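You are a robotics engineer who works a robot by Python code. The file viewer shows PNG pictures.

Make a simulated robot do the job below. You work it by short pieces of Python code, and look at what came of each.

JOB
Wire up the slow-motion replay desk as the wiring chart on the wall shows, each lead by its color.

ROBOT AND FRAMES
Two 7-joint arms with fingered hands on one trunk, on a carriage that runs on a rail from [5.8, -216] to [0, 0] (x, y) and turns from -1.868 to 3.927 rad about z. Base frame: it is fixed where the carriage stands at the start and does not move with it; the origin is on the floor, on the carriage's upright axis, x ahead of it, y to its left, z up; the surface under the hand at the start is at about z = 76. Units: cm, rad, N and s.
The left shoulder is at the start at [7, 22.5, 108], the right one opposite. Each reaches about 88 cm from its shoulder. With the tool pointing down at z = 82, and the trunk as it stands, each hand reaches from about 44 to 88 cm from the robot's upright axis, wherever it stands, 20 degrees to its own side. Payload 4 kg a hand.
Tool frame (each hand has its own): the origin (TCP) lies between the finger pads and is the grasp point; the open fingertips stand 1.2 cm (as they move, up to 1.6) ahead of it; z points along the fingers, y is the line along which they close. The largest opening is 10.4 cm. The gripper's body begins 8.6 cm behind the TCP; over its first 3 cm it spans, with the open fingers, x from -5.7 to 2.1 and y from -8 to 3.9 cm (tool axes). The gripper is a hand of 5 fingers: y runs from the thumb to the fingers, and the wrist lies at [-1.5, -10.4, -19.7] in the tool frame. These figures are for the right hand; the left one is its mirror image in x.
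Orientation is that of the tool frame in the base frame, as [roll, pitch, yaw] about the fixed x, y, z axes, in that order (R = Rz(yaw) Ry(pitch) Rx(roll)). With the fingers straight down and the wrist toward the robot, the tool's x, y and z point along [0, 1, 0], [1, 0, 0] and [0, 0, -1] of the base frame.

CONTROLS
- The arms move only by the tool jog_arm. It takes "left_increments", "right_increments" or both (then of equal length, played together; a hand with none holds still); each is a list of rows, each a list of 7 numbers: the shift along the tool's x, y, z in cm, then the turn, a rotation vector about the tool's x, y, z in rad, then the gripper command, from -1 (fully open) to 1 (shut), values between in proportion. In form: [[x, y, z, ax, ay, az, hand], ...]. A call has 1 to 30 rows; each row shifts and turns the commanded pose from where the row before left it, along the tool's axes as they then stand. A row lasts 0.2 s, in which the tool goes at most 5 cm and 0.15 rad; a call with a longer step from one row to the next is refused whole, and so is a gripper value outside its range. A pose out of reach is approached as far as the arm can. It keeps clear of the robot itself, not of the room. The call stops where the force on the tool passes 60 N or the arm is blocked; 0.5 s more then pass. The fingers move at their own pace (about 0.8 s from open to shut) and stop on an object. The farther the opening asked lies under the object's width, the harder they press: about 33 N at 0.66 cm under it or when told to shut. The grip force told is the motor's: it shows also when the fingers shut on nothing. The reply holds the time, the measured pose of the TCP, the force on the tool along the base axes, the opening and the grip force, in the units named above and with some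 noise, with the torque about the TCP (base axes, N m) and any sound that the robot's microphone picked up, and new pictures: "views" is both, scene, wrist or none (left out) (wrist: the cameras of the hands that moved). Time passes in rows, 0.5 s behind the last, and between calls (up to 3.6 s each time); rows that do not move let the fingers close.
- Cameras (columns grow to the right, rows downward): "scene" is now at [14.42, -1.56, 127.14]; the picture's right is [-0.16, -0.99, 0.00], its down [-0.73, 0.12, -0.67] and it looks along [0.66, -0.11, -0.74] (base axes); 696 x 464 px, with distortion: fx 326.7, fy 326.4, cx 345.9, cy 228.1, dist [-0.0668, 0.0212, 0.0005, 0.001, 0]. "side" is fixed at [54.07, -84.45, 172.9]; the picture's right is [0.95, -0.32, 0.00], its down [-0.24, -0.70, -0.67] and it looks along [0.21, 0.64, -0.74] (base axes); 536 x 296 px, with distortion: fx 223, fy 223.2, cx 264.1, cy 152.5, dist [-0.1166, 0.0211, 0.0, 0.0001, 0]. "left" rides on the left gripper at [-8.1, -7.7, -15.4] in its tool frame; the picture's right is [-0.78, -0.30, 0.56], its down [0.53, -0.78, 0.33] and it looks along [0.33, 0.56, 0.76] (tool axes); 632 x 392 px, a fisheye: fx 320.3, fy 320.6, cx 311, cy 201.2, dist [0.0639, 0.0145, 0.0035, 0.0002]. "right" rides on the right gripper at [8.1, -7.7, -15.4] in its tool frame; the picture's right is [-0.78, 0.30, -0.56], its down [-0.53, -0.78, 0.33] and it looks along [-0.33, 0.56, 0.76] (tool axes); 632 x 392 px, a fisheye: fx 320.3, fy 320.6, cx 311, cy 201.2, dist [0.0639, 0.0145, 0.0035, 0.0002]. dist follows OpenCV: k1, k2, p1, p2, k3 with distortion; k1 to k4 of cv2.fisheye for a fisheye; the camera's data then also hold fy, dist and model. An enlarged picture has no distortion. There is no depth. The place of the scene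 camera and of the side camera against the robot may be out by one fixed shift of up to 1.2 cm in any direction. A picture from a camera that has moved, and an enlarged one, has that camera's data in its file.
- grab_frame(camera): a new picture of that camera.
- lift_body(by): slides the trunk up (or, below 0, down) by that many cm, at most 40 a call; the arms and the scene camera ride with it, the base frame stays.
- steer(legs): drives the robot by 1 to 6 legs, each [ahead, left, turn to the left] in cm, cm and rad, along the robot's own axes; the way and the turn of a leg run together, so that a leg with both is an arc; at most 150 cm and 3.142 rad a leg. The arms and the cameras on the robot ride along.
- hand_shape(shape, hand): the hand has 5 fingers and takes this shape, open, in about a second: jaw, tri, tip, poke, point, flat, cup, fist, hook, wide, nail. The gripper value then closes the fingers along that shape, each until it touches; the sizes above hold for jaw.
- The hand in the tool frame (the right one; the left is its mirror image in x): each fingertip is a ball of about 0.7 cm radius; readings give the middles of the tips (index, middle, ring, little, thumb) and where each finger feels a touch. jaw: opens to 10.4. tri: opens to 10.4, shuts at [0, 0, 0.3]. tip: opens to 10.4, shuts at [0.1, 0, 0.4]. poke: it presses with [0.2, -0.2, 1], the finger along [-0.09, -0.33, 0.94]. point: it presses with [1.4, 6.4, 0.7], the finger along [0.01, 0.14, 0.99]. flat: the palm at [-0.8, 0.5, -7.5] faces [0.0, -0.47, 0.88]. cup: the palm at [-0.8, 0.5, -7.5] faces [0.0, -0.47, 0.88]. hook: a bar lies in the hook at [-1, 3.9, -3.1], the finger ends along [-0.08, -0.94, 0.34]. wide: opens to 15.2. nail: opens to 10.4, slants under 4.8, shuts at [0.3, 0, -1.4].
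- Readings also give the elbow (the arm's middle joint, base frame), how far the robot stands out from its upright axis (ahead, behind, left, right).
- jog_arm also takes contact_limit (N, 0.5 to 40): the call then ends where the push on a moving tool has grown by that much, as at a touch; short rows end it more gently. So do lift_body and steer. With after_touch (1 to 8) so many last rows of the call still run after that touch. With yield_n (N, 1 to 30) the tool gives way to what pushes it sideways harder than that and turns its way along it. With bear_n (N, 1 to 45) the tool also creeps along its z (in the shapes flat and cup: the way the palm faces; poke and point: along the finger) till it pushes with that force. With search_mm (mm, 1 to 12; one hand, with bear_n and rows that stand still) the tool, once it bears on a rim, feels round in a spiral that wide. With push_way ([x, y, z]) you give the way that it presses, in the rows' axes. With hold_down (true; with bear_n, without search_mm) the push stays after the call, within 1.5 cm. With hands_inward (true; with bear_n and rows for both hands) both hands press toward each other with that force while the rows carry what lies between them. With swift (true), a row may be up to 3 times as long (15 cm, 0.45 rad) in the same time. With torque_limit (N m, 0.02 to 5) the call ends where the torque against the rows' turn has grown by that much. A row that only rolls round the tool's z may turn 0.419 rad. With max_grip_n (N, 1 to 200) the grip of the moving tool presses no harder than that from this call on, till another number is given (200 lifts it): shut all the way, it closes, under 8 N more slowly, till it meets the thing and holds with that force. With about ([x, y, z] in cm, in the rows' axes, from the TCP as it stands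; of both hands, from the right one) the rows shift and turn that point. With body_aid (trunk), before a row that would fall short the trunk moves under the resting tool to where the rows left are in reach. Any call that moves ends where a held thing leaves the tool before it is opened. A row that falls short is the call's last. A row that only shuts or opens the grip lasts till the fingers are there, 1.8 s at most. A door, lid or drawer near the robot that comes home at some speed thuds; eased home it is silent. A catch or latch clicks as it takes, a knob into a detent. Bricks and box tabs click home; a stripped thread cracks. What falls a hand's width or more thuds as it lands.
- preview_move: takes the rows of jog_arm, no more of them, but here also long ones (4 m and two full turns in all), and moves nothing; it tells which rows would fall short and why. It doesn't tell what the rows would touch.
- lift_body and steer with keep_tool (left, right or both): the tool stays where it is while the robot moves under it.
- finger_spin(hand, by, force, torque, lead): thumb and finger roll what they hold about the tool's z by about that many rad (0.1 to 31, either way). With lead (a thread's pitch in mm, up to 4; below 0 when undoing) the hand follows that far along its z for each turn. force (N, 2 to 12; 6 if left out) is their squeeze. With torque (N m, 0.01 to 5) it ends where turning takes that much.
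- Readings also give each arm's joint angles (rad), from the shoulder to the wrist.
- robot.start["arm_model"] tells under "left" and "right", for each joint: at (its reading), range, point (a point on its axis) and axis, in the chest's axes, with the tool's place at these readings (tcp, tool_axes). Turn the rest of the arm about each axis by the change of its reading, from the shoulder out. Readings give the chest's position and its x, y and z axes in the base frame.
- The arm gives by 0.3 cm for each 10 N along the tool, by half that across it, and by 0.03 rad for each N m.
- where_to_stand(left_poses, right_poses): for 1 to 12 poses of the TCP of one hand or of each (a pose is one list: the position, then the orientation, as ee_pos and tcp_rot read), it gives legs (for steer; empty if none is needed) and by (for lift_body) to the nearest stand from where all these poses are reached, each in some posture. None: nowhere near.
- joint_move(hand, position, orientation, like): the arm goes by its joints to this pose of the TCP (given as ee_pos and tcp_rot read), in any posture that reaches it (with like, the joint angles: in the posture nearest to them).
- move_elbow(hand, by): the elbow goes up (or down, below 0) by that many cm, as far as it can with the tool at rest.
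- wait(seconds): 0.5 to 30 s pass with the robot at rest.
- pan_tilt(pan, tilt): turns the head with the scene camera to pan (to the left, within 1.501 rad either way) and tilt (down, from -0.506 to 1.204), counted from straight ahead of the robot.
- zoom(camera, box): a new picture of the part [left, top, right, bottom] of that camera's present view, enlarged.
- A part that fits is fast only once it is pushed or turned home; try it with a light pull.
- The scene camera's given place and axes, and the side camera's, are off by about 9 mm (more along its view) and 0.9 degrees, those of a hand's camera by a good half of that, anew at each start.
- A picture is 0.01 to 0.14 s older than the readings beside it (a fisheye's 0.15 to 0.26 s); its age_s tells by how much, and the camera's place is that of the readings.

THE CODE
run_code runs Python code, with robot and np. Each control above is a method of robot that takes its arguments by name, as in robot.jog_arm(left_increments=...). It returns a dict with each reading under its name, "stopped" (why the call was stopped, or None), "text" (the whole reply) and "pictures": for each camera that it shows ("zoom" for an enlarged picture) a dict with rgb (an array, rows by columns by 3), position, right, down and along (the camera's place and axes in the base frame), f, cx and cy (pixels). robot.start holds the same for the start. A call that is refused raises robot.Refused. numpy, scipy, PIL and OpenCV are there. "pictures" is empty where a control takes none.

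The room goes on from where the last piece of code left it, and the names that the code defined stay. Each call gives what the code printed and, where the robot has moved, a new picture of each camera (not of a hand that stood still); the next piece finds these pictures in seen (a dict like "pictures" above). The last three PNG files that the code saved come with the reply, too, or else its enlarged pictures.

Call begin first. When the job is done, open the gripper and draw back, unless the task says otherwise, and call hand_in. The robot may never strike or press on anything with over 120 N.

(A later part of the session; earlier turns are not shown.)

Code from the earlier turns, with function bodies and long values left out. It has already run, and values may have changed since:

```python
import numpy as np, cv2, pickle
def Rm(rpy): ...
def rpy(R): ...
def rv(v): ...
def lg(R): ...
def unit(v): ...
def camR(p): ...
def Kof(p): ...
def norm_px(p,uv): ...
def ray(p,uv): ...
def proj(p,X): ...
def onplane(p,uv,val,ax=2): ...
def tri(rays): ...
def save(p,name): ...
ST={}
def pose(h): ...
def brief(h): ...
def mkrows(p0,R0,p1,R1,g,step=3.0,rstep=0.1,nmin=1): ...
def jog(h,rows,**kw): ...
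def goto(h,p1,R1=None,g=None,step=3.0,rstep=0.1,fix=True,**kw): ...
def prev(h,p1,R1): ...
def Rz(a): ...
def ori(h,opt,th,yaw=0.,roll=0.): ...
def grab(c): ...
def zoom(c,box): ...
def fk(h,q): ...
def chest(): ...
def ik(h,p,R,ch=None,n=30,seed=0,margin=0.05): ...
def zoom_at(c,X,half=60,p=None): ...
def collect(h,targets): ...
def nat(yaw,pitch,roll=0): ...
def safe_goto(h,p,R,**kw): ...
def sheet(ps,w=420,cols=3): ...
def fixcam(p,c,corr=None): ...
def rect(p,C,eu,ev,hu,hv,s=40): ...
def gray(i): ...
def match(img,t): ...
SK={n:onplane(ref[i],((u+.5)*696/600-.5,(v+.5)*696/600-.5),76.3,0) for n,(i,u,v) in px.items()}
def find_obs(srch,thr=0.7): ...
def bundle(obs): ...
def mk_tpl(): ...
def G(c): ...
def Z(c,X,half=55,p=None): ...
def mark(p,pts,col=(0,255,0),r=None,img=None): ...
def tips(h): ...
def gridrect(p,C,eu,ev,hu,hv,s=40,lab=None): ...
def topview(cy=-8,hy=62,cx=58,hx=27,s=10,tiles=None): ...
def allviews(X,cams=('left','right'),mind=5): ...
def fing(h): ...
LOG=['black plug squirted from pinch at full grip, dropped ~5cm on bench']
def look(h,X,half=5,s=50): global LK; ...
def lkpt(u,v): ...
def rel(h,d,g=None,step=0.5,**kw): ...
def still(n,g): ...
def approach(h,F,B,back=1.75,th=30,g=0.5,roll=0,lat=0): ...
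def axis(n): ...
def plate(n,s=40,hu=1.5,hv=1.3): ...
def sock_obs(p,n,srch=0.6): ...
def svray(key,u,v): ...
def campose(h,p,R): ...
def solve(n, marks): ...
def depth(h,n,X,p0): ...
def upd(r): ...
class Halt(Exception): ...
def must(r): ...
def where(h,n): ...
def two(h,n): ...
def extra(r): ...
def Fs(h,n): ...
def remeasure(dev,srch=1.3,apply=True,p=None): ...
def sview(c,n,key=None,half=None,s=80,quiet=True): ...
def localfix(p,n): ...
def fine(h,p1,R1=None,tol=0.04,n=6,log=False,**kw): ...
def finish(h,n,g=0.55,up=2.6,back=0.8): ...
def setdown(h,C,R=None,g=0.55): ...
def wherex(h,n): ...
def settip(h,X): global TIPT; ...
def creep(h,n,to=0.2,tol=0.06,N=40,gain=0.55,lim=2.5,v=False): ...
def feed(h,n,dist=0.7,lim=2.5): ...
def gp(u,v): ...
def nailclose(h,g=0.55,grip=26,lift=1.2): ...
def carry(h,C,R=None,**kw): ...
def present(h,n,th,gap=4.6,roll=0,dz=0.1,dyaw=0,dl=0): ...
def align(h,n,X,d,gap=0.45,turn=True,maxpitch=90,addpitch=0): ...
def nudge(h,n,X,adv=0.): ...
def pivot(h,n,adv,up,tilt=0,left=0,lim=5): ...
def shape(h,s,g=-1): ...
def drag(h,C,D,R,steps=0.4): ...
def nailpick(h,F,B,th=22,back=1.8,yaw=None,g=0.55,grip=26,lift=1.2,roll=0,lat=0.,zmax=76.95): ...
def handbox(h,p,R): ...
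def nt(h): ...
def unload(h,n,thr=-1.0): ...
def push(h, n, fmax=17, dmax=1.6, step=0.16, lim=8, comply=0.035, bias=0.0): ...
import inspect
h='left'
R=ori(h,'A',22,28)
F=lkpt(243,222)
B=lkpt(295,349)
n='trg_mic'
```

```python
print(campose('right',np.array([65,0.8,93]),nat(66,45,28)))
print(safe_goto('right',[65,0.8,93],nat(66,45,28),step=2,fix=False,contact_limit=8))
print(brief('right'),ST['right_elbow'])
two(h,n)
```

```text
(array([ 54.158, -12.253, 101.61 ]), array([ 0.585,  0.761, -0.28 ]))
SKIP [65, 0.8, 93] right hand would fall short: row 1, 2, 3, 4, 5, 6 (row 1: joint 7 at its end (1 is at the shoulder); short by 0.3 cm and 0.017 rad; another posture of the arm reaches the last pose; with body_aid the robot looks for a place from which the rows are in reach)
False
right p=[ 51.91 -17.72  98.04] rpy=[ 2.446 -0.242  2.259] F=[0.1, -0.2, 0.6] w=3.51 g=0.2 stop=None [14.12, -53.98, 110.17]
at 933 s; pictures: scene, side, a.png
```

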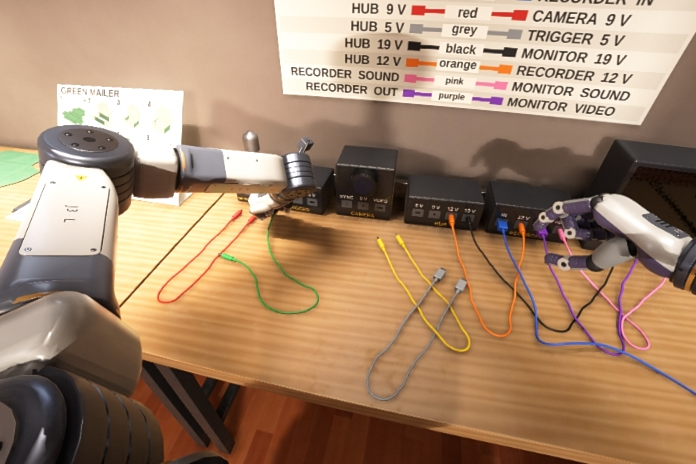

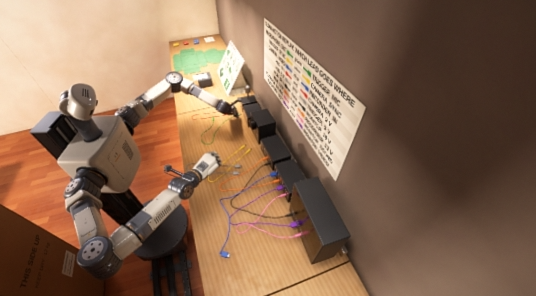

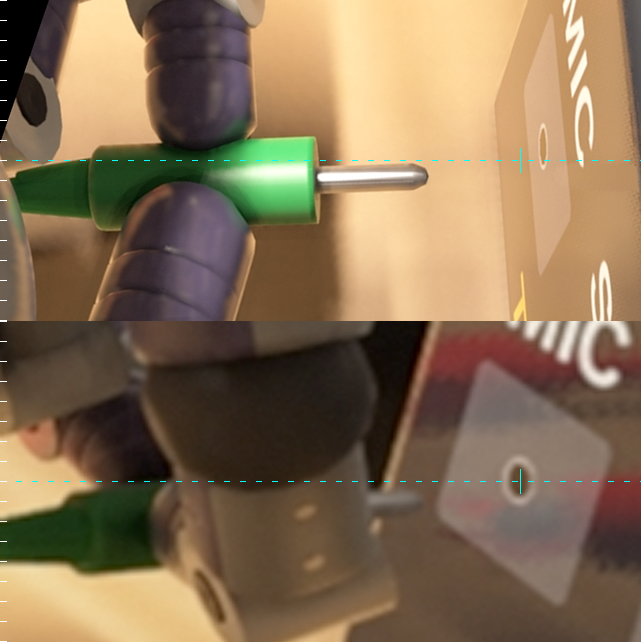

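```python
print(ST['right_joint_angles'] if 'right_joint_angles' in ST else [k for k in ST if 'joint' in k])
print([j['range'] for j in robot.start['arm_model']['right']['joints']] if 'joints' in robot.start['arm_model']['right'] else robot.start['arm_model']['right'].keys())
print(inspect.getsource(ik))
print(campose('right',*pose('right')))
for P,o in [([65,0.8,93],(45,45,28)),([66,-2,93],(40,40,20)),([68,-2,94],(35,45,10)),([68,-2,94],(45,30,10)),([66,0,93],(50,20,10)),([66,0,93],(50,20,-10)),([66,0,93],(50,45,-10))]:
    R=nat(*o); cp,cd=campose('right',np.array(P,float),R); v=SK[n]-cp
    print(P,o,np.round(cp,1),'az',round(np.degrees(np.arctan2(v[1],v[0]))),'off',round(np.degrees(np.arccos(unit(v)@cd))),prev('right',P,R)['text'].split('\n')[0][:140])
```

```text
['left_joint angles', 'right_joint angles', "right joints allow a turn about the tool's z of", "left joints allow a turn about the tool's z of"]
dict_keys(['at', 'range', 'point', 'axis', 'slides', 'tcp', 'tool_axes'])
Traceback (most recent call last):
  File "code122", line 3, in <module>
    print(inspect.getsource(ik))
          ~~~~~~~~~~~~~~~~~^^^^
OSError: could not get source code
at 933 s; pictures: none, as the robot has not moved
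```

```python
print(ST['right_joint angles'],ST['left_joint angles']); print(robot.start['arm_model']['right']['range'])
print(campose('right',*pose('right')))
for P,o in [([65,0.8,93],(45,45,28)),([66,-2,93],(40,40,20)),([68,-2,94],(35,45,10)),([68,-2,94],(45,30,10)),([66,0,93],(50,20,10)),([66,0,93],(50,20,-10)),([66,0,93],(50,45,-10)),([66,0,93],(50,60,-20))]:
    R=nat(*o); cp,cd=campose('right',np.array(P,float),R); v=SK[n]-cp
    print(P,o,np.round(cp,1),'az',round(np.degrees(np.arctan2(v[1],v[0]))),'off',round(np.degrees(np.arccos(unit(v)@cd))),prev('right',P,R)['text'].split('\n')[0][:140])
```

```text
[1.822, 0.867, -1.841, 1.97, -1.614, 0.091, -2.726] [1.778, 1.058, -2.14, 1.496, -2.197, 1.408, -0.543]
[[-1.15192, 2.96706], [-0.40143, 2.56563], [-2.56563, 2.56563], [0.03491, 2.51327], [-2.86234, 2.86234], [-2.00713, 2.00713], [-3.00197, 3.00197]]
(array([ 35.775, -22.944, 106.668]), array([ 0.878,  0.376, -0.297]))
[65, 0.8, 93] (45, 45, 28) [ 50.2  -7.5 101.6] az 56 off 24 every row is in reach
[66, -2, 93] (40, 40, 20) [ 50.5  -8.1 102.2] az 57 off 29 every row is in reach
[68, -2, 94] (35, 45, 10) [ 50.6  -5.6 100.8] az 55 off 38 every row is in reach
[68, -2, 94] (45, 30, 10) [ 53.4  -7.7 104.7] az 59 off 28 right hand would fall short: row 4, 5, 6 (row 4: joint 7 at its end (1 is at the shoulder); short by 1.5 cm and 0.017 rad; another posture o
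[66, 0, 93] (50, 20, 10) [ 53.4  -5.8 106.1] az 58 off 22 right hand would fall short: row 3, 4, 5, 6 (row 3: joint 7 at its end (1 is at the shoulder); short by 1.7 cm and 0.035 rad; another postur
[66, 0, 93] (50, 20, -10) [ 50.3  -3.1 103.3] az 53 off 28 every row is in reach
[66, 0, 93] (50, 45, -10) [48.7 -6.8 97. ] az 54 off 28 every row is in reach
[66, 0, 93] (50, 60, -20) [48.9 -8.  91.2] az 55 off 33 every row is in reach
at 933 s; pictures: scene, side
```

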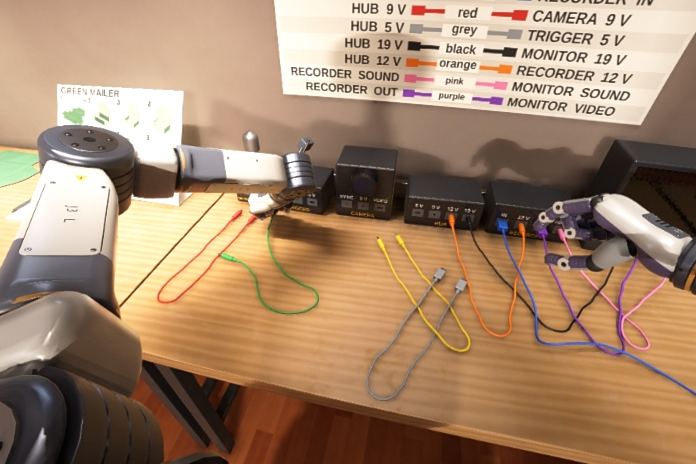

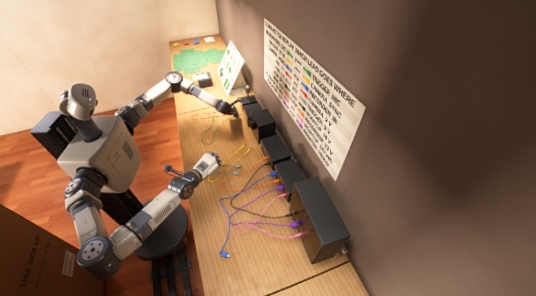

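```python
def camtest(n,L):
  for P,o in L:
    R=nat(*o); cp,cd=campose('right',np.array(P,float),R); v=SK[n]-cp
    print(P,o,np.round(cp,1),'az',round(np.degrees(np.arctan2(v[1],v[0]))),'el',round(np.degrees(np.arcsin(unit(v)[2]))),'d',round(np.linalg.norm(v)),'off',round(np.degrees(np.arccos(unit(v)@cd))),prev('right',P,R)['text'].split('\n')[0][:110])
camtest(n,[([74,-6,97],(50,45,10)),([74,-6,97],(55,55,10)),([74,-6,97],(60,60,10)),([74,-6,97],(55,55,28)),([73,-6,95],(60,65,20)),([73,-6,95],(66,65,0)),([73,-6,95],(70,70,0)),([73,-6,95],(70,70,-20))])
```

```text
[74, -6, 97] (50, 45, 10) [ 58.1 -14.  103.8] az 67 el -25 d 57 off 36 right hand would fall short: row 2, 3, 4, 5, 6 (row 2: joint 7 at its end (1 is at the shoulder); short by 3.3
[74, -6, 97] (55, 55, 10) [ 58.1 -15.6 100.9] az 68 el -22 d 57 off 37 right hand would fall short: row 1, 2, 3, 4, 5, 6 (row 1: joint 7 at its end (1 is at the shoulder); short by 
[74, -6, 97] (60, 60, 10) [ 58.7 -17.   99.4] az 69 el -20 d 58 off 36 right hand would fall short: row 1, 2, 3, 4, 5, 6 (row 1: joint 7 at its end (1 is at the shoulder); short by 
[74, -6, 97] (55, 55, 28) [ 59.3 -16.5 103. ] az 70 el -23 d 58 off 35 right hand would fall short: row 2, 3, 4, 5, 6 (row 2: joint 7 at its end (1 is at the shoulder); short by 3.2
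[73, -6, 95] (60, 65, 20) [ 57.7 -17.   97.3] az 68 el -18 d 57 off 37 right hand would fall short: row 2, 3, 4, 5, 6 (row 2: joint 7 at its end (1 is at the shoulder); short by 4.1
[73, -6, 95] (66, 65, 0) [ 58.6 -18.4  94.5] az 70 el -15 d 58 off 34 right hand would fall short: row 1, 2, 3, 4, 5, 6 (row 1: joint 7 at its end (1 is at the shoulder); short by 
[73, -6, 95] (70, 70, 0) [ 59.5 -19.3  93. ] az 71 el -13 d 58 off 35 right hand would fall short: row 1, 2, 3 (row 1: joint 7 at its end (1 is at the shoulder); short by 2.5 cm an
[73, -6, 95] (70, 70, -20) [ 60.6 -19.7  90.4] az 72 el -11 d 57 off 35 right hand would fall short: row 1, 7 (row 1: joint 7 at its end (1 is at the shoulder); short by 1.2 cm and 0
at 933 s; pictures: scene, side
```

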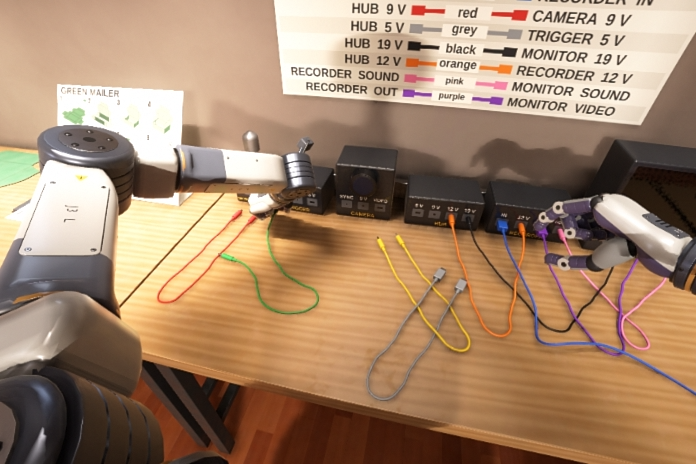

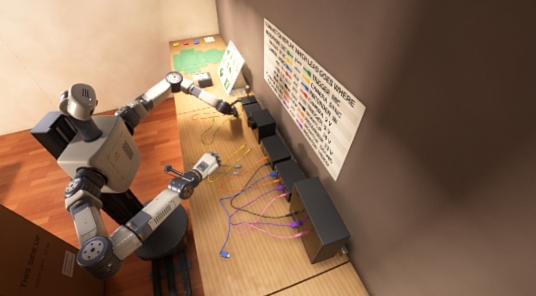

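```python
from scipy.spatial.transform import Rotation as Rot
def flip(h,like,P=None,R=None):
    p,R0=pose(h); P=p if P is None else np.array(P,float); R=R0 if R is None else R
    r=upd(robot.joint_move(hand=h,position=list(map(float,P)),orientation=list(map(float,Rot.from_matrix(R).as_euler('xyz'))),like=like))
    print(r['stopped'],ST[h+'_joint angles'],ST[h+'_elbow'],brief(h))
flip('right',[1.82,0.87,-1.84,1.97,1.3,0.3,0.6],P=[52,-18,101],R=nat(50,45,14))
camtest(n,[([74,-6,97],(55,55,10)),([73,-6,95],(60,65,20)),([72,-2,94],(66,50,28)),([70,0,93],(66,45,28)),([73,-6,95],(66,65,0))])
```

```text
None [2.11, 0.768, -2.213, 1.855, 0.843, 0.356, 1.213] [14.33, -51.74, 116.73] right p=[ 51.96 -17.97 101.03] rpy=[ 2.357 -0.243  2.442] F=[-0.4, -0.2, 0.0] w=3.51 g=0.0 stop=None
[74, -6, 97] (55, 55, 10) [ 58.1 -15.6 100.9] az 68 el -22 d 57 off 37 every row is in reach
[73, -6, 95] (60, 65, 20) [ 57.7 -17.   97.3] az 68 el -18 d 57 off 37 every row is in reach
[72, -2, 94] (66, 50, 28) [ 60.4 -15.2 101.3] az 70 el -22 d 56 off 22 right hand would fall short: row 6 (row 6: the arm is stretched; short by 0.7 cm and 0.017 rad; no clear postu
[70, 0, 93] (66, 45, 28) [ 59.2 -13.1 101.6] az 68 el -23 d 55 off 16 every row is in reach
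[73, -6, 95] (66, 65, 0) [ 58.6 -18.4  94.5] az 70 el -15 d 58 off 34 every row is in reach
at 938 s; pictures: scene, right, side
```

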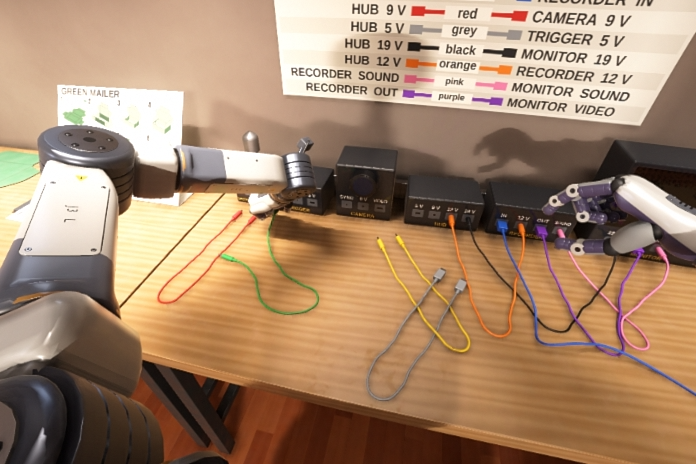

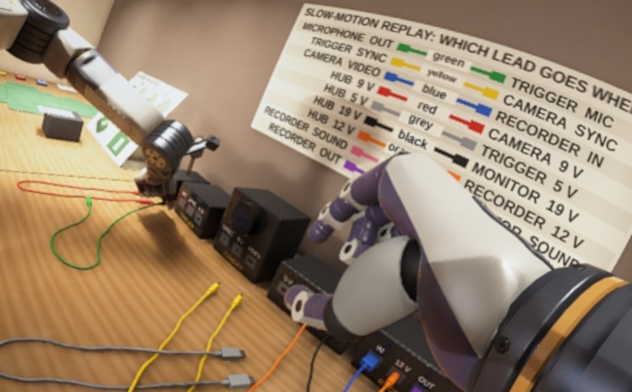

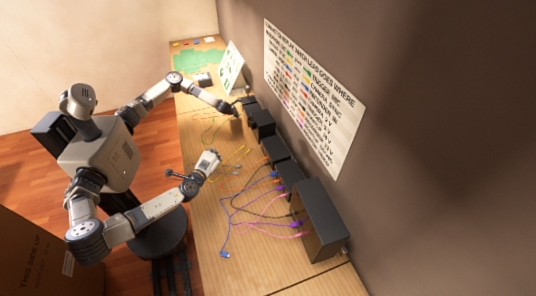

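```python
print(safe_goto('right',[70,-2,95],nat(62,52,22),step=2,fix=False))
print(brief('right'),ST['right_elbow'],campose('right',*pose('right')))
two(h,n)
```

```text
True
right p=[70.11 -2.06 94.99] rpy=[ 2.231 -0.388  2.654] F=[0.0, -1.6, 0.1] w=3.51 g=0.1 stop=None [32.88, -32.09, 106.34] (array([ 56.699, -14.062, 101.167]), array([ 0.704,  0.695, -0.147]))
at 941 s; pictures: scene, right, side, a.png
```

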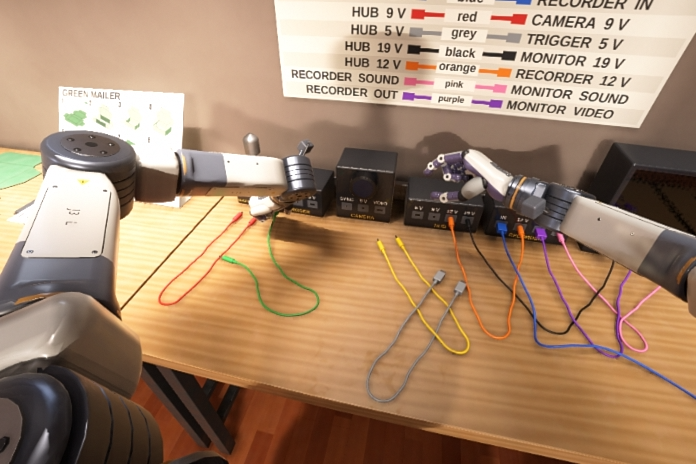

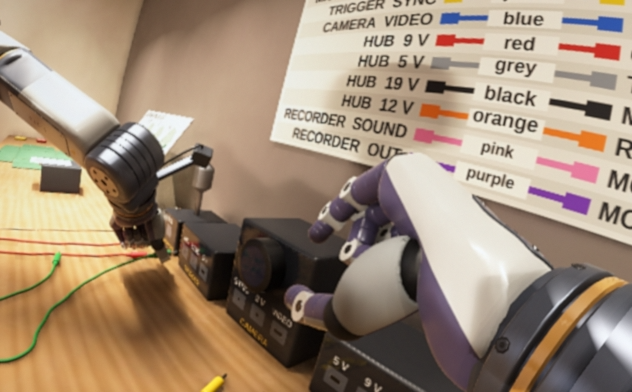

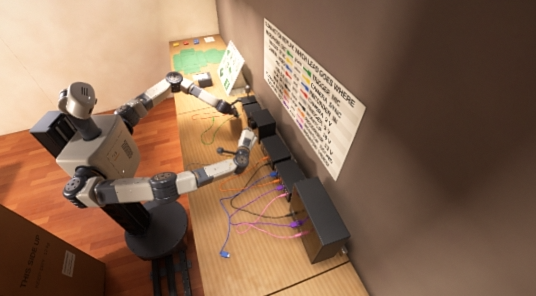

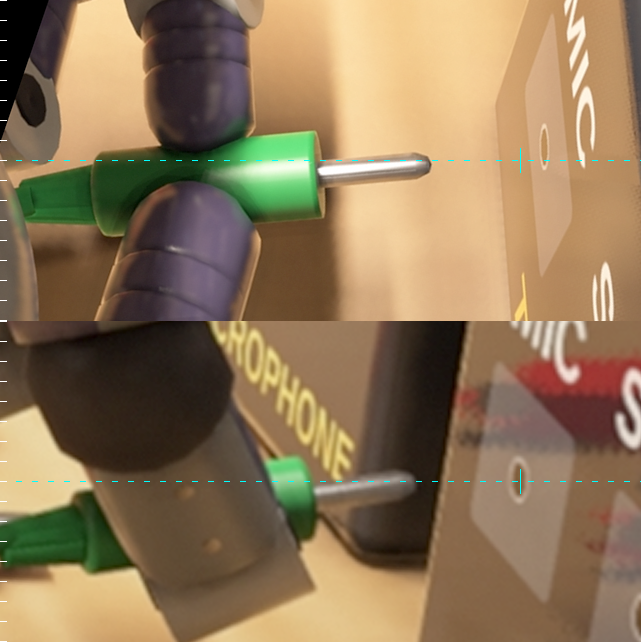

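```python
X,d=solve(n,{'left':((544,147),(432,164),(96,194)),'right':((519,160),(417,161),(80,213))})
align(h,n,X,d,gap=0.55)
two(h,n)
```

```text
tip along -1.40 left -0.27 up 0.10 | yaw 1.7 pitch 9.0 res [0.01 0.01]
[-0.67  0.03 -0.16] left p=[74.32 34.31 78.8 ] rpy=[-3.139  0.286  3.087] F=[0.2, -0.5, 0.9] w=0.35 g=11.8 stop=None
at 943 s; pictures: scene, left, side, a.png
```

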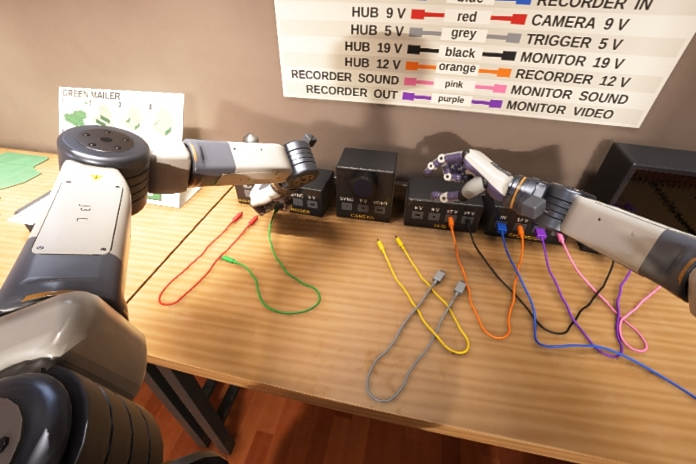

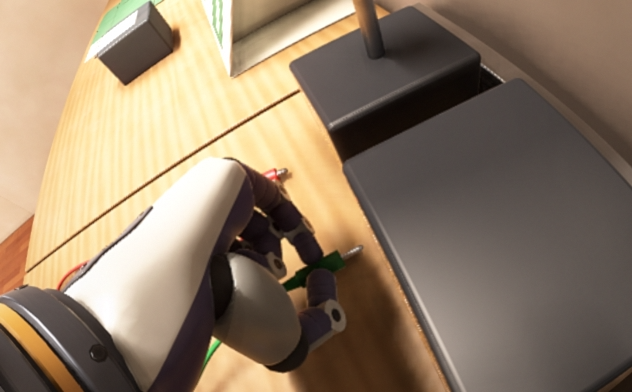

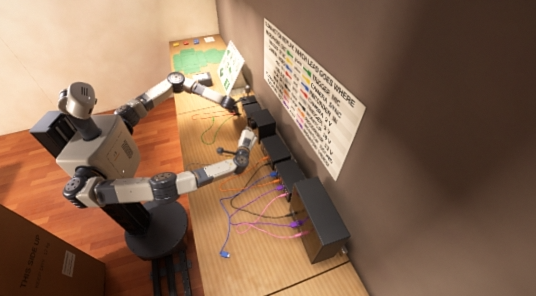

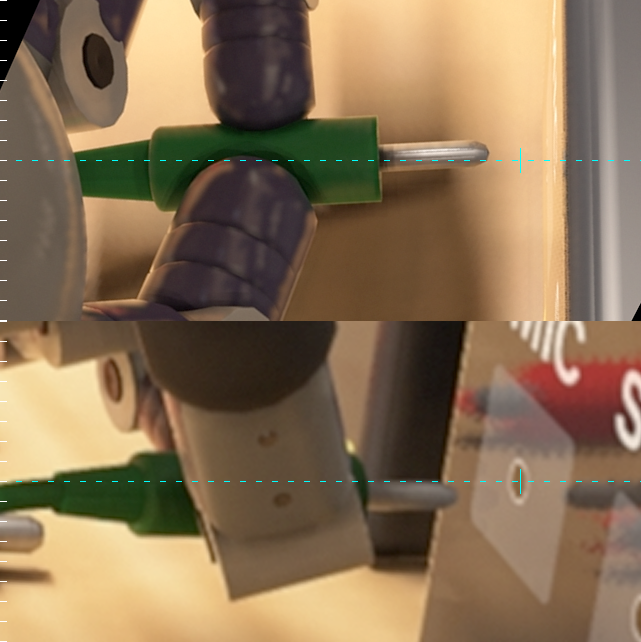

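```python
X,d=solve(n,{'left':((546,147),(489,152),(153,169)),'right':((519,160),(458,176),(135,173))})
nudge(h,n,X,0.3)
two(h,n)
```

```text
tip along -0.72 left 0.03 up -0.23 | yaw 4.2 pitch -2.4 res [0. 0.]
at 943 s; pictures: scene, side, a.png
```

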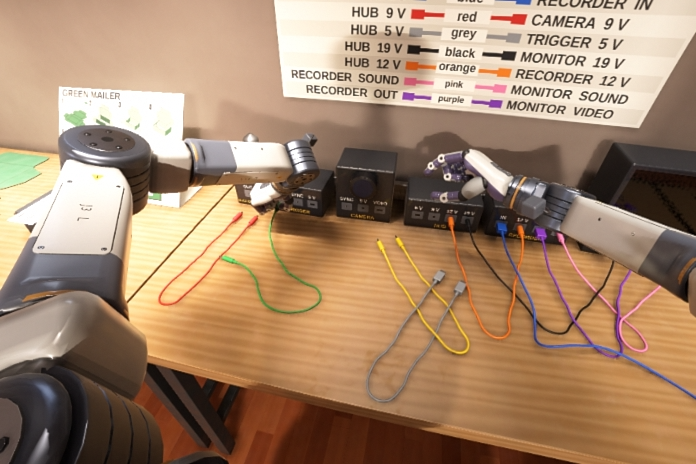

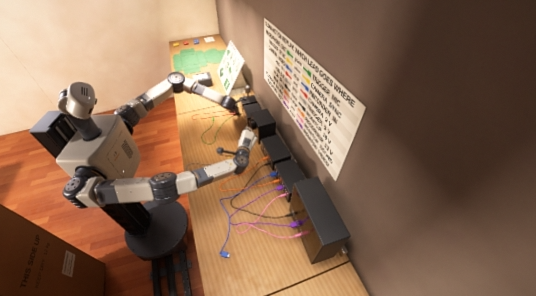

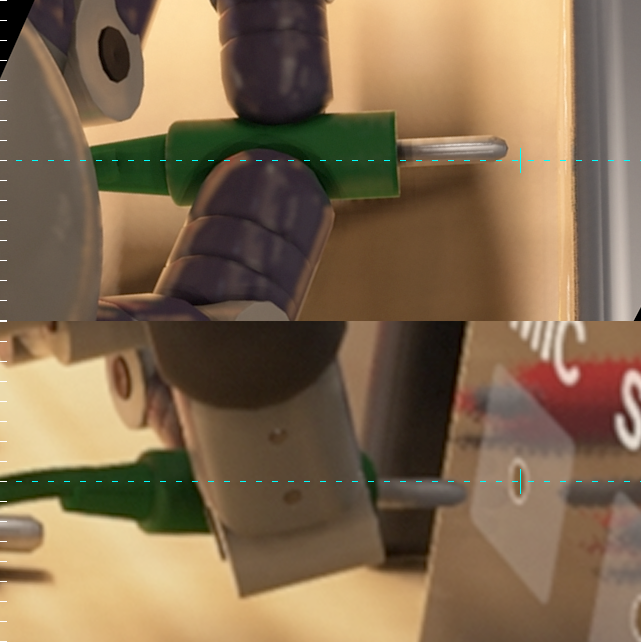

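```python
upd(robot.wait(seconds=0.6)); print(where(h,n),brief(h),fing(h))
two(h,n)
```

```text
[-0.36 -0.09  0.02] left p=[74.68 34.19 79.05] rpy=[3.14  0.287 3.084] F=[0.1, 0.1, -0.5] w=0.34 g=11.5 stop=None [-0.42, 0.71, -1.3] [-0.5, -1.18, -1.51] touch=[[-0.46, 0.33, -1.11], None, None, None, [-0.27, -0.72, -1.09]]
at 944 s; pictures: scene, side, a.png
```

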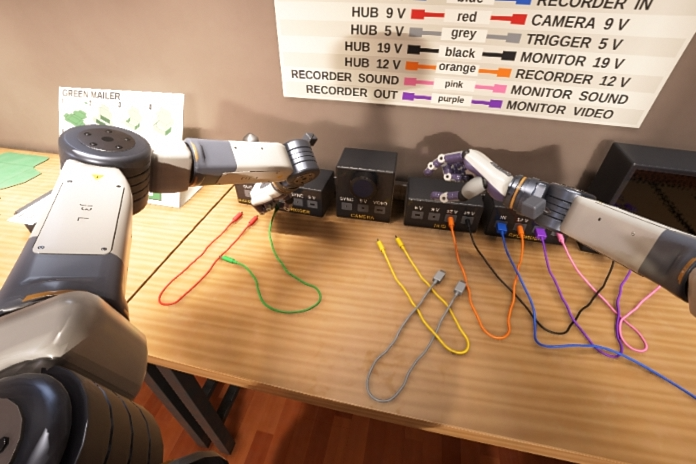

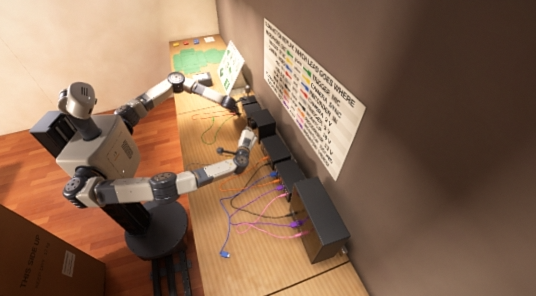

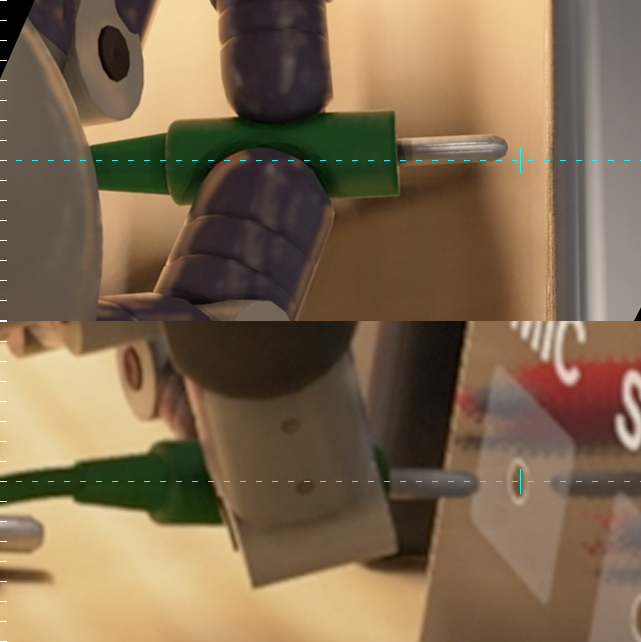

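```python
def nudge(h,n,X,adv=0.):
    a,l=axis(n); e=X-SK[n]; settip(h,X); rel(h,-(e-a*(e@a))+a*adv); upd(robot.wait(seconds=0.5))
feed(h,n,0.9); upd(robot.wait(seconds=0.5))
two(h,n)
```

```text
feed [0.42 0.05 0.05] [-0.6  1.4 -0.5] 0.34 19.6 stopped in row 13 (left hand): the force on the tool changed by as much as was asked; the
at 948 s; pictures: scene, left, side, a.png
```

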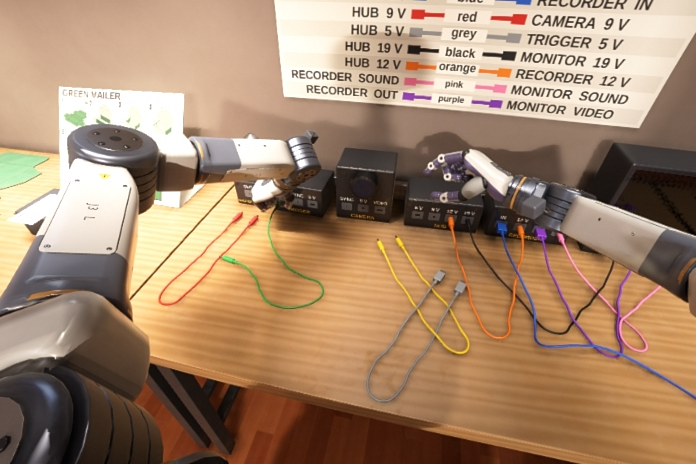

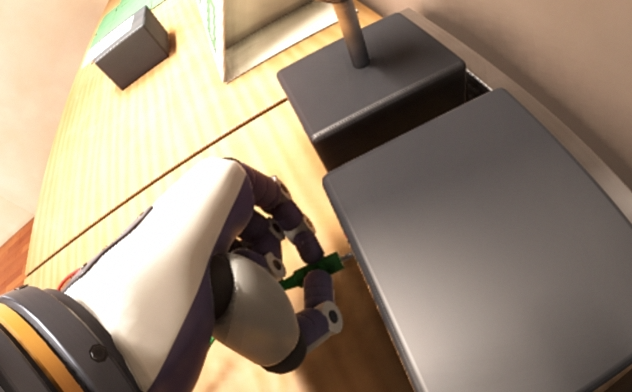

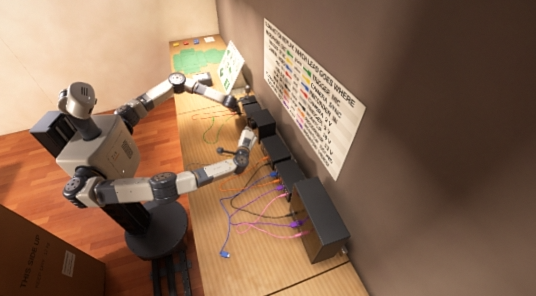

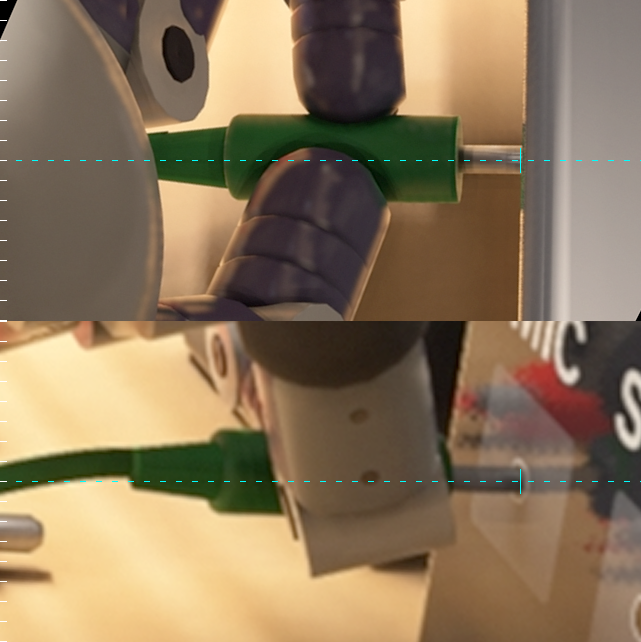

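```python
ok=push(h,n,fmax=17,dmax=2.0); print(ok); two(h,n)
```

```text
[ 0.56 -0.01  0.01] [-1.1 -0.9 -0.7] 0.34 23.1 -0.29 
   [0.61 0.05 0.07] [-4.2  0.9 -0.8] 0.29 26.1 -0.22 
   [ 0.81 -0.02  0.1 ] [-2.5  2.  -0.5] 0.28 26.0 -0.35 
   [ 0.96 -0.06  0.01] [-5.7 -0.1 -1.1] 0.28 25.6 -0.2 
   [ 0.98 -0.06  0.02] [-6.   0.9  0.3] 0.28 25.8 -0.2 
   [1.18 0.16 0.01] [-9.5  0.6  0. ] 0.28 25.8 -0.2 
   [1.38 0.11 0.07] [-2.1  1.3 -1.1] 0.29 25.7 -0.25 
   [1.72 0.2  0.03] [-1.6  0.8 -3. ] 0.28 26.0 -0.25 
   [1.76 0.04 0.01] [-1.8  0.3 -0.2] 0.28 12.3 -0.28 
   [ 2.01 -0.02  0.09] [-2.7  0.9  0. ] 0.32 26.0 -0.28 
False
at 963 s; pictures: scene, left, side, a.png
```

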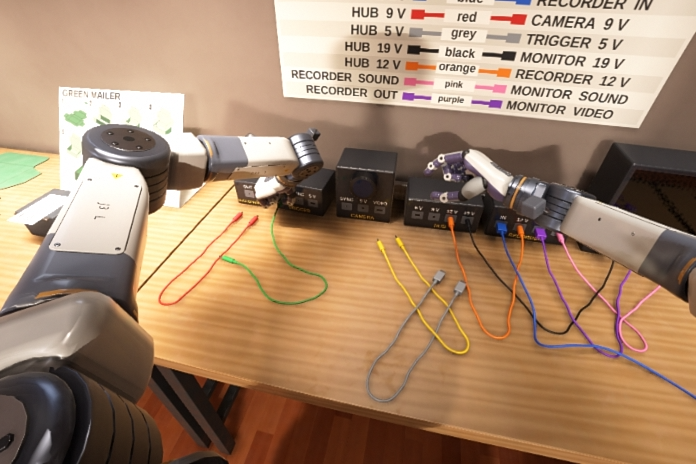

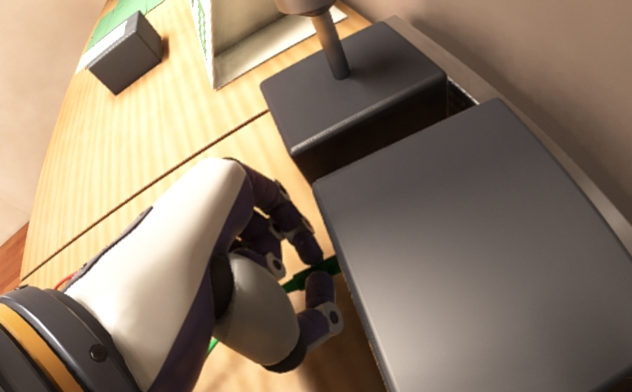

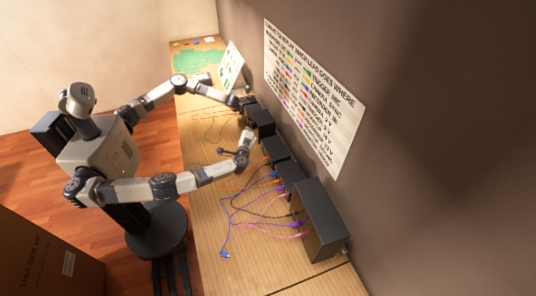

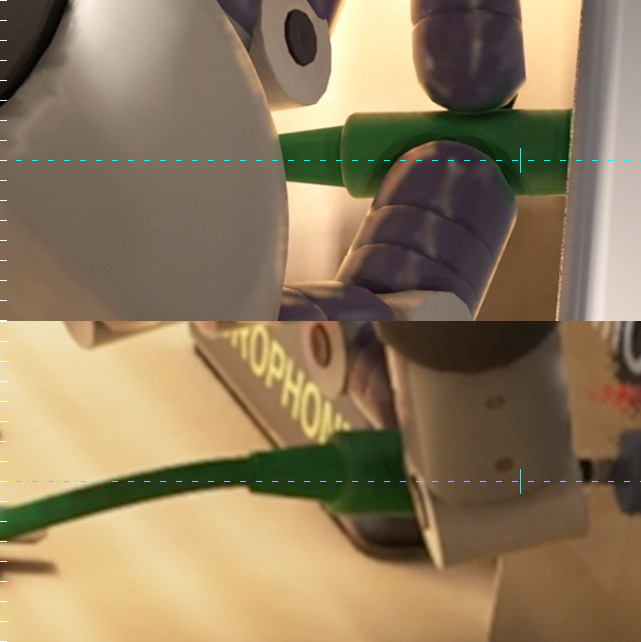

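```python
print(brief(h),fing(h))
save(Z('right',[79,31,80],30)['rgb'],'a.png')
save(Z('scene',[80,30,80],60)['rgb'],'b.png')
save(Z('left',[82,33,82],150)['rgb'],'c.png')
print(LOG[-3:])
```

```text
left p=[77.04 34.21 79.14] rpy=[-3.138  0.28   3.084] F=[-2.7, 1.0, 0.0] w=0.32 g=26.0 stop=None [-0.38, 0.73, -1.42] [-0.28, -1.14, -1.41] touch=[[0.0, 0.26, -0.87], None, None, None, [-0.22, -0.76, -0.9]]
['black plug squirted from pinch at full grip, dropped ~5cm on bench', 'black plug slipped at first insertion try, dropped ~4cm on bench', 'hub slid ~3mm when pushed after snap']
at 963 s; pictures: a.png, b.png, c.png
```

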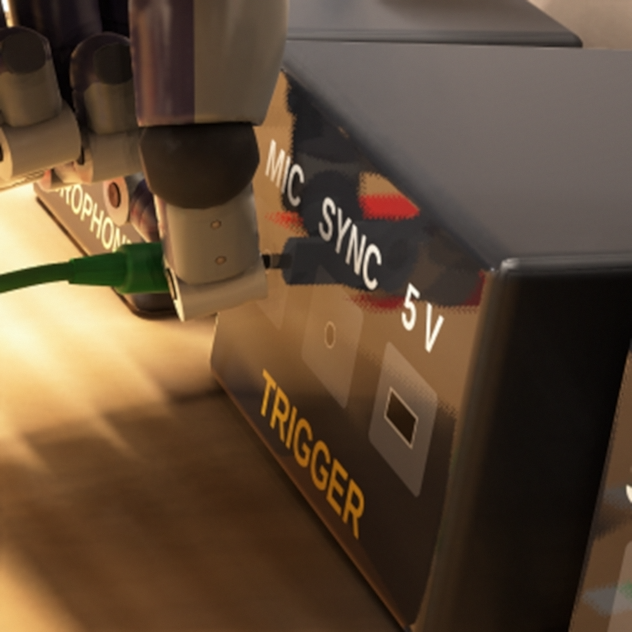

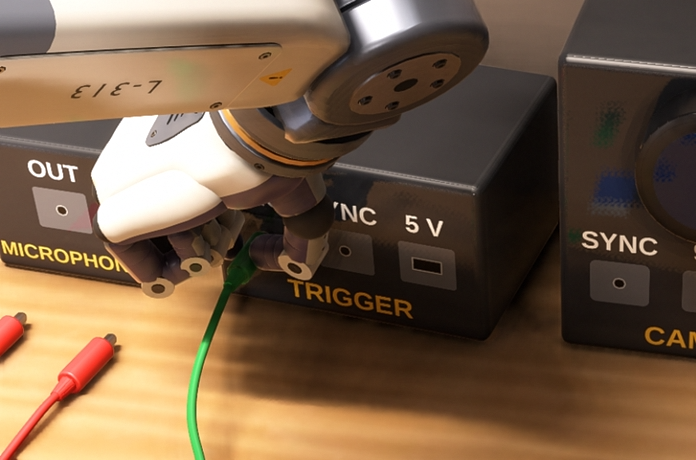

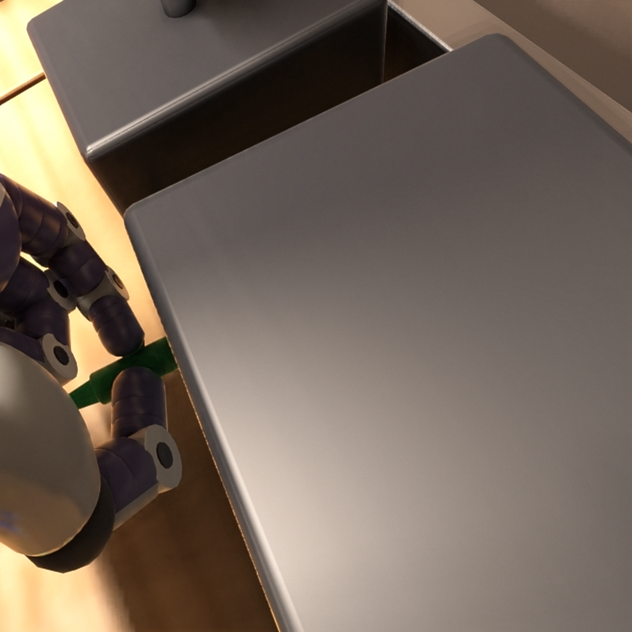

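```python
SK0trg={k:SK[k].copy() for k in SK if k[:3] in('trg','mic')}
remeasure('trg',apply=False); remeasure('mic',apply=False); remeasure('cam',apply=False)
save(Z('left',[88,37,80],60)['rgb'],'a.png')
r=robot.zoom(camera='side',box=[215,70,305,170]); save(r['pictures']['zoom']['rgb'],'b.png')
```

```text
trg not seen
mic 1 shift [-0.01 -0.13] turn 0.0
cam 3 shift [ 0.03 -0.07] turn -0.09
at 963 s; pictures: a.png, b.png
```

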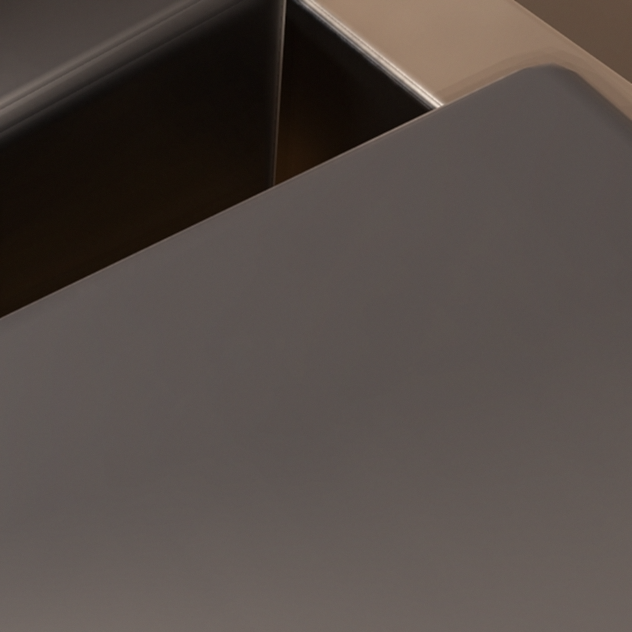

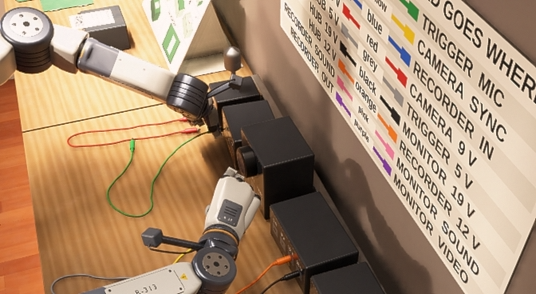

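```python
ps=Z('scene',[80,27,80],45); pr=Z('right',[79,27,80],32)
def mark(p,names):
    im=p['rgb'].copy()
    for k in names:
        u,v=proj(p,SK[k])[0]; cv2.drawMarker(im,(int(u),int(v)),(0,255,255),0,9,1); print(k,round(u),round(v))
    return im
save(mark(ps,['trg_mic','trg_sync','trg_5','cam_sync']),'a.png'); save(mark(pr,['trg_mic','trg_sync','trg_5','cam_sync']),'b.png')
```

```text
trg_mic 141 238
trg_sync 251 256
trg_5 362 273
cam_sync 624 288
trg_mic 150 188
trg_sync 219 263
trg_5 294 345
cam_sync 576 552
at 963 s; pictures: a.png, b.png
```

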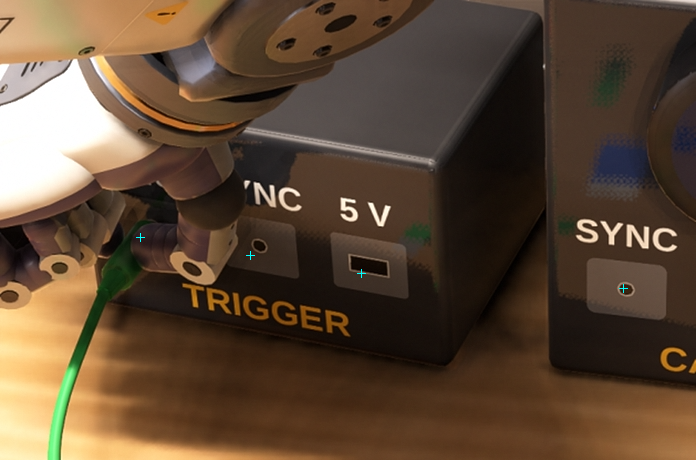

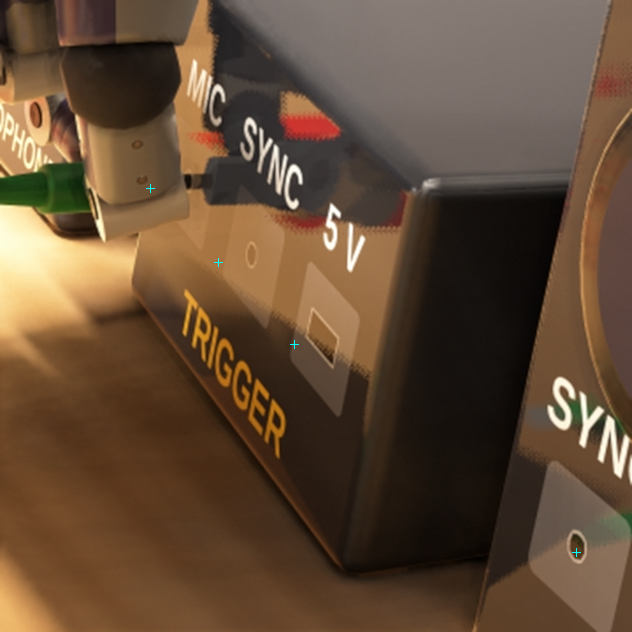

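```python
def ray2(p,u,v): return p['position'],unit(camR(p)@np.array([(u-p['cx'])/p['f'],(v-p['cy'])/p['f'],1.]))
for k,(a1,a2) in {'trg_sync':((259-2,246-1),(251,255+5)),'trg_5':((369-2,265-1),(323,337+5))}.items():
    X,res=tri([ray2(ps,*a1),ray2(pr,*a2)]); print(k,np.round(X-SK[k],2),np.round(res,2))
```

```text
trg_sync [ 0.72  0.05 -0.04] [0.01 0.01]
trg_5 [ 0.62  0.03 -0.02] [0. 0.]
at 963 s; pictures: none, as the robot has not moved
```

```python
LOG.append('trigger box slid back ~8mm while plugging')
ok=push(h,n,fmax=17,dmax=3.0); print(ok); two(h,n)
```

```text
[2.07 0.09 0.15] [-4.6  1.7 -1.2] 0.31 26.2 -0.28 
   [ 2.42 -0.02 -0.07] [-0.7 -0.4  0.2] 0.27 26.2 -0.28 
   [2.46 0.2  0.1 ] [-0.9 -0.5 -0.5] 0.3 26.4 -0.4 
   [2.63 0.17 0.08] [-1.2 -0.9 -2. ] 0.17 26.0 -0.33 
   [ 2.57  0.08 -0.04] [-1.7  1.6  0.6] 0.17 25.6 -0.49 
   [ 2.56  0.09 -0.01] [-5.6  0.1  0.1] 0.17 26.2 -0.49 
   [ 2.58  0.1  -0.01] [-7.3 -0.4 -0.4] 0.16 25.6 -0.32 
   [2.81 0.14 0.02] [-9.3 -0.1  0. ] 0.13 26.1 -0.21 
   [2.9  0.14 0.02] [-9.5  0.5 -0.8] 0.15 26.0 -0.21 
   [3.26 0.16 0.03] [-9.1  0.1 -2.1] 0.15 25.6 -0.15 
False
at 977 s; pictures: scene, left, side, a.png
```

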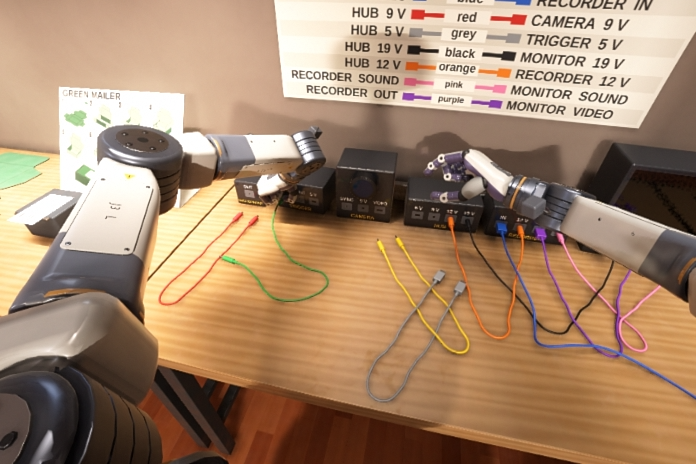

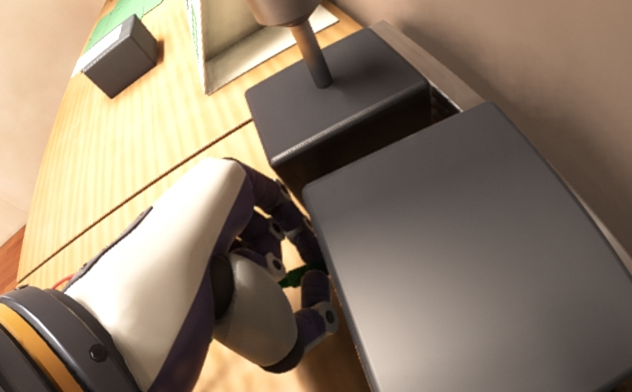

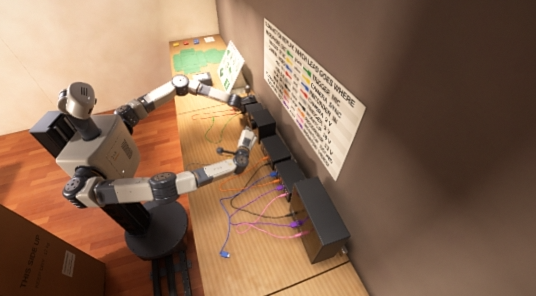

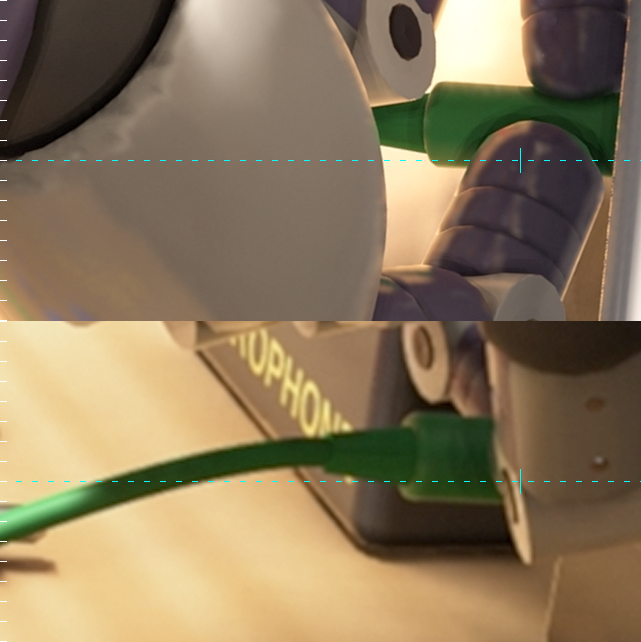

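```python
unload(h,n); upd(robot.wait(seconds=0.5))
ps=Z('scene',[80,29,80],45); pr=Z('right',[79,29,80],32)
save(mark(ps,['trg_mic','trg_sync','trg_5','cam_sync']),'a.png'); save(mark(pr,['trg_mic','trg_sync','trg_5','cam_sync']),'b.png')
save(Z('left',[84,33,82],150)['rgb'],'c.png')
```

```text
unloaded [2.94 0.06 0.09] [ 0.7  0.2 -0.6] [-0.47, 0.73, -1.32] [-0.32, -1.2, -1.43] touch=[[-0.12, 0.3, -0.9], None, None, None, [-0.39, -0.75, -0.95]]
trg_mic 197 246
trg_sync 307 264
trg_5 418 282
cam_sync 680 296
trg_mic 192 229
trg_sync 260 303
trg_5 336 385
cam_sync 618 593
at 985 s; pictures: scene, side, a.png, b.png, c.png
```

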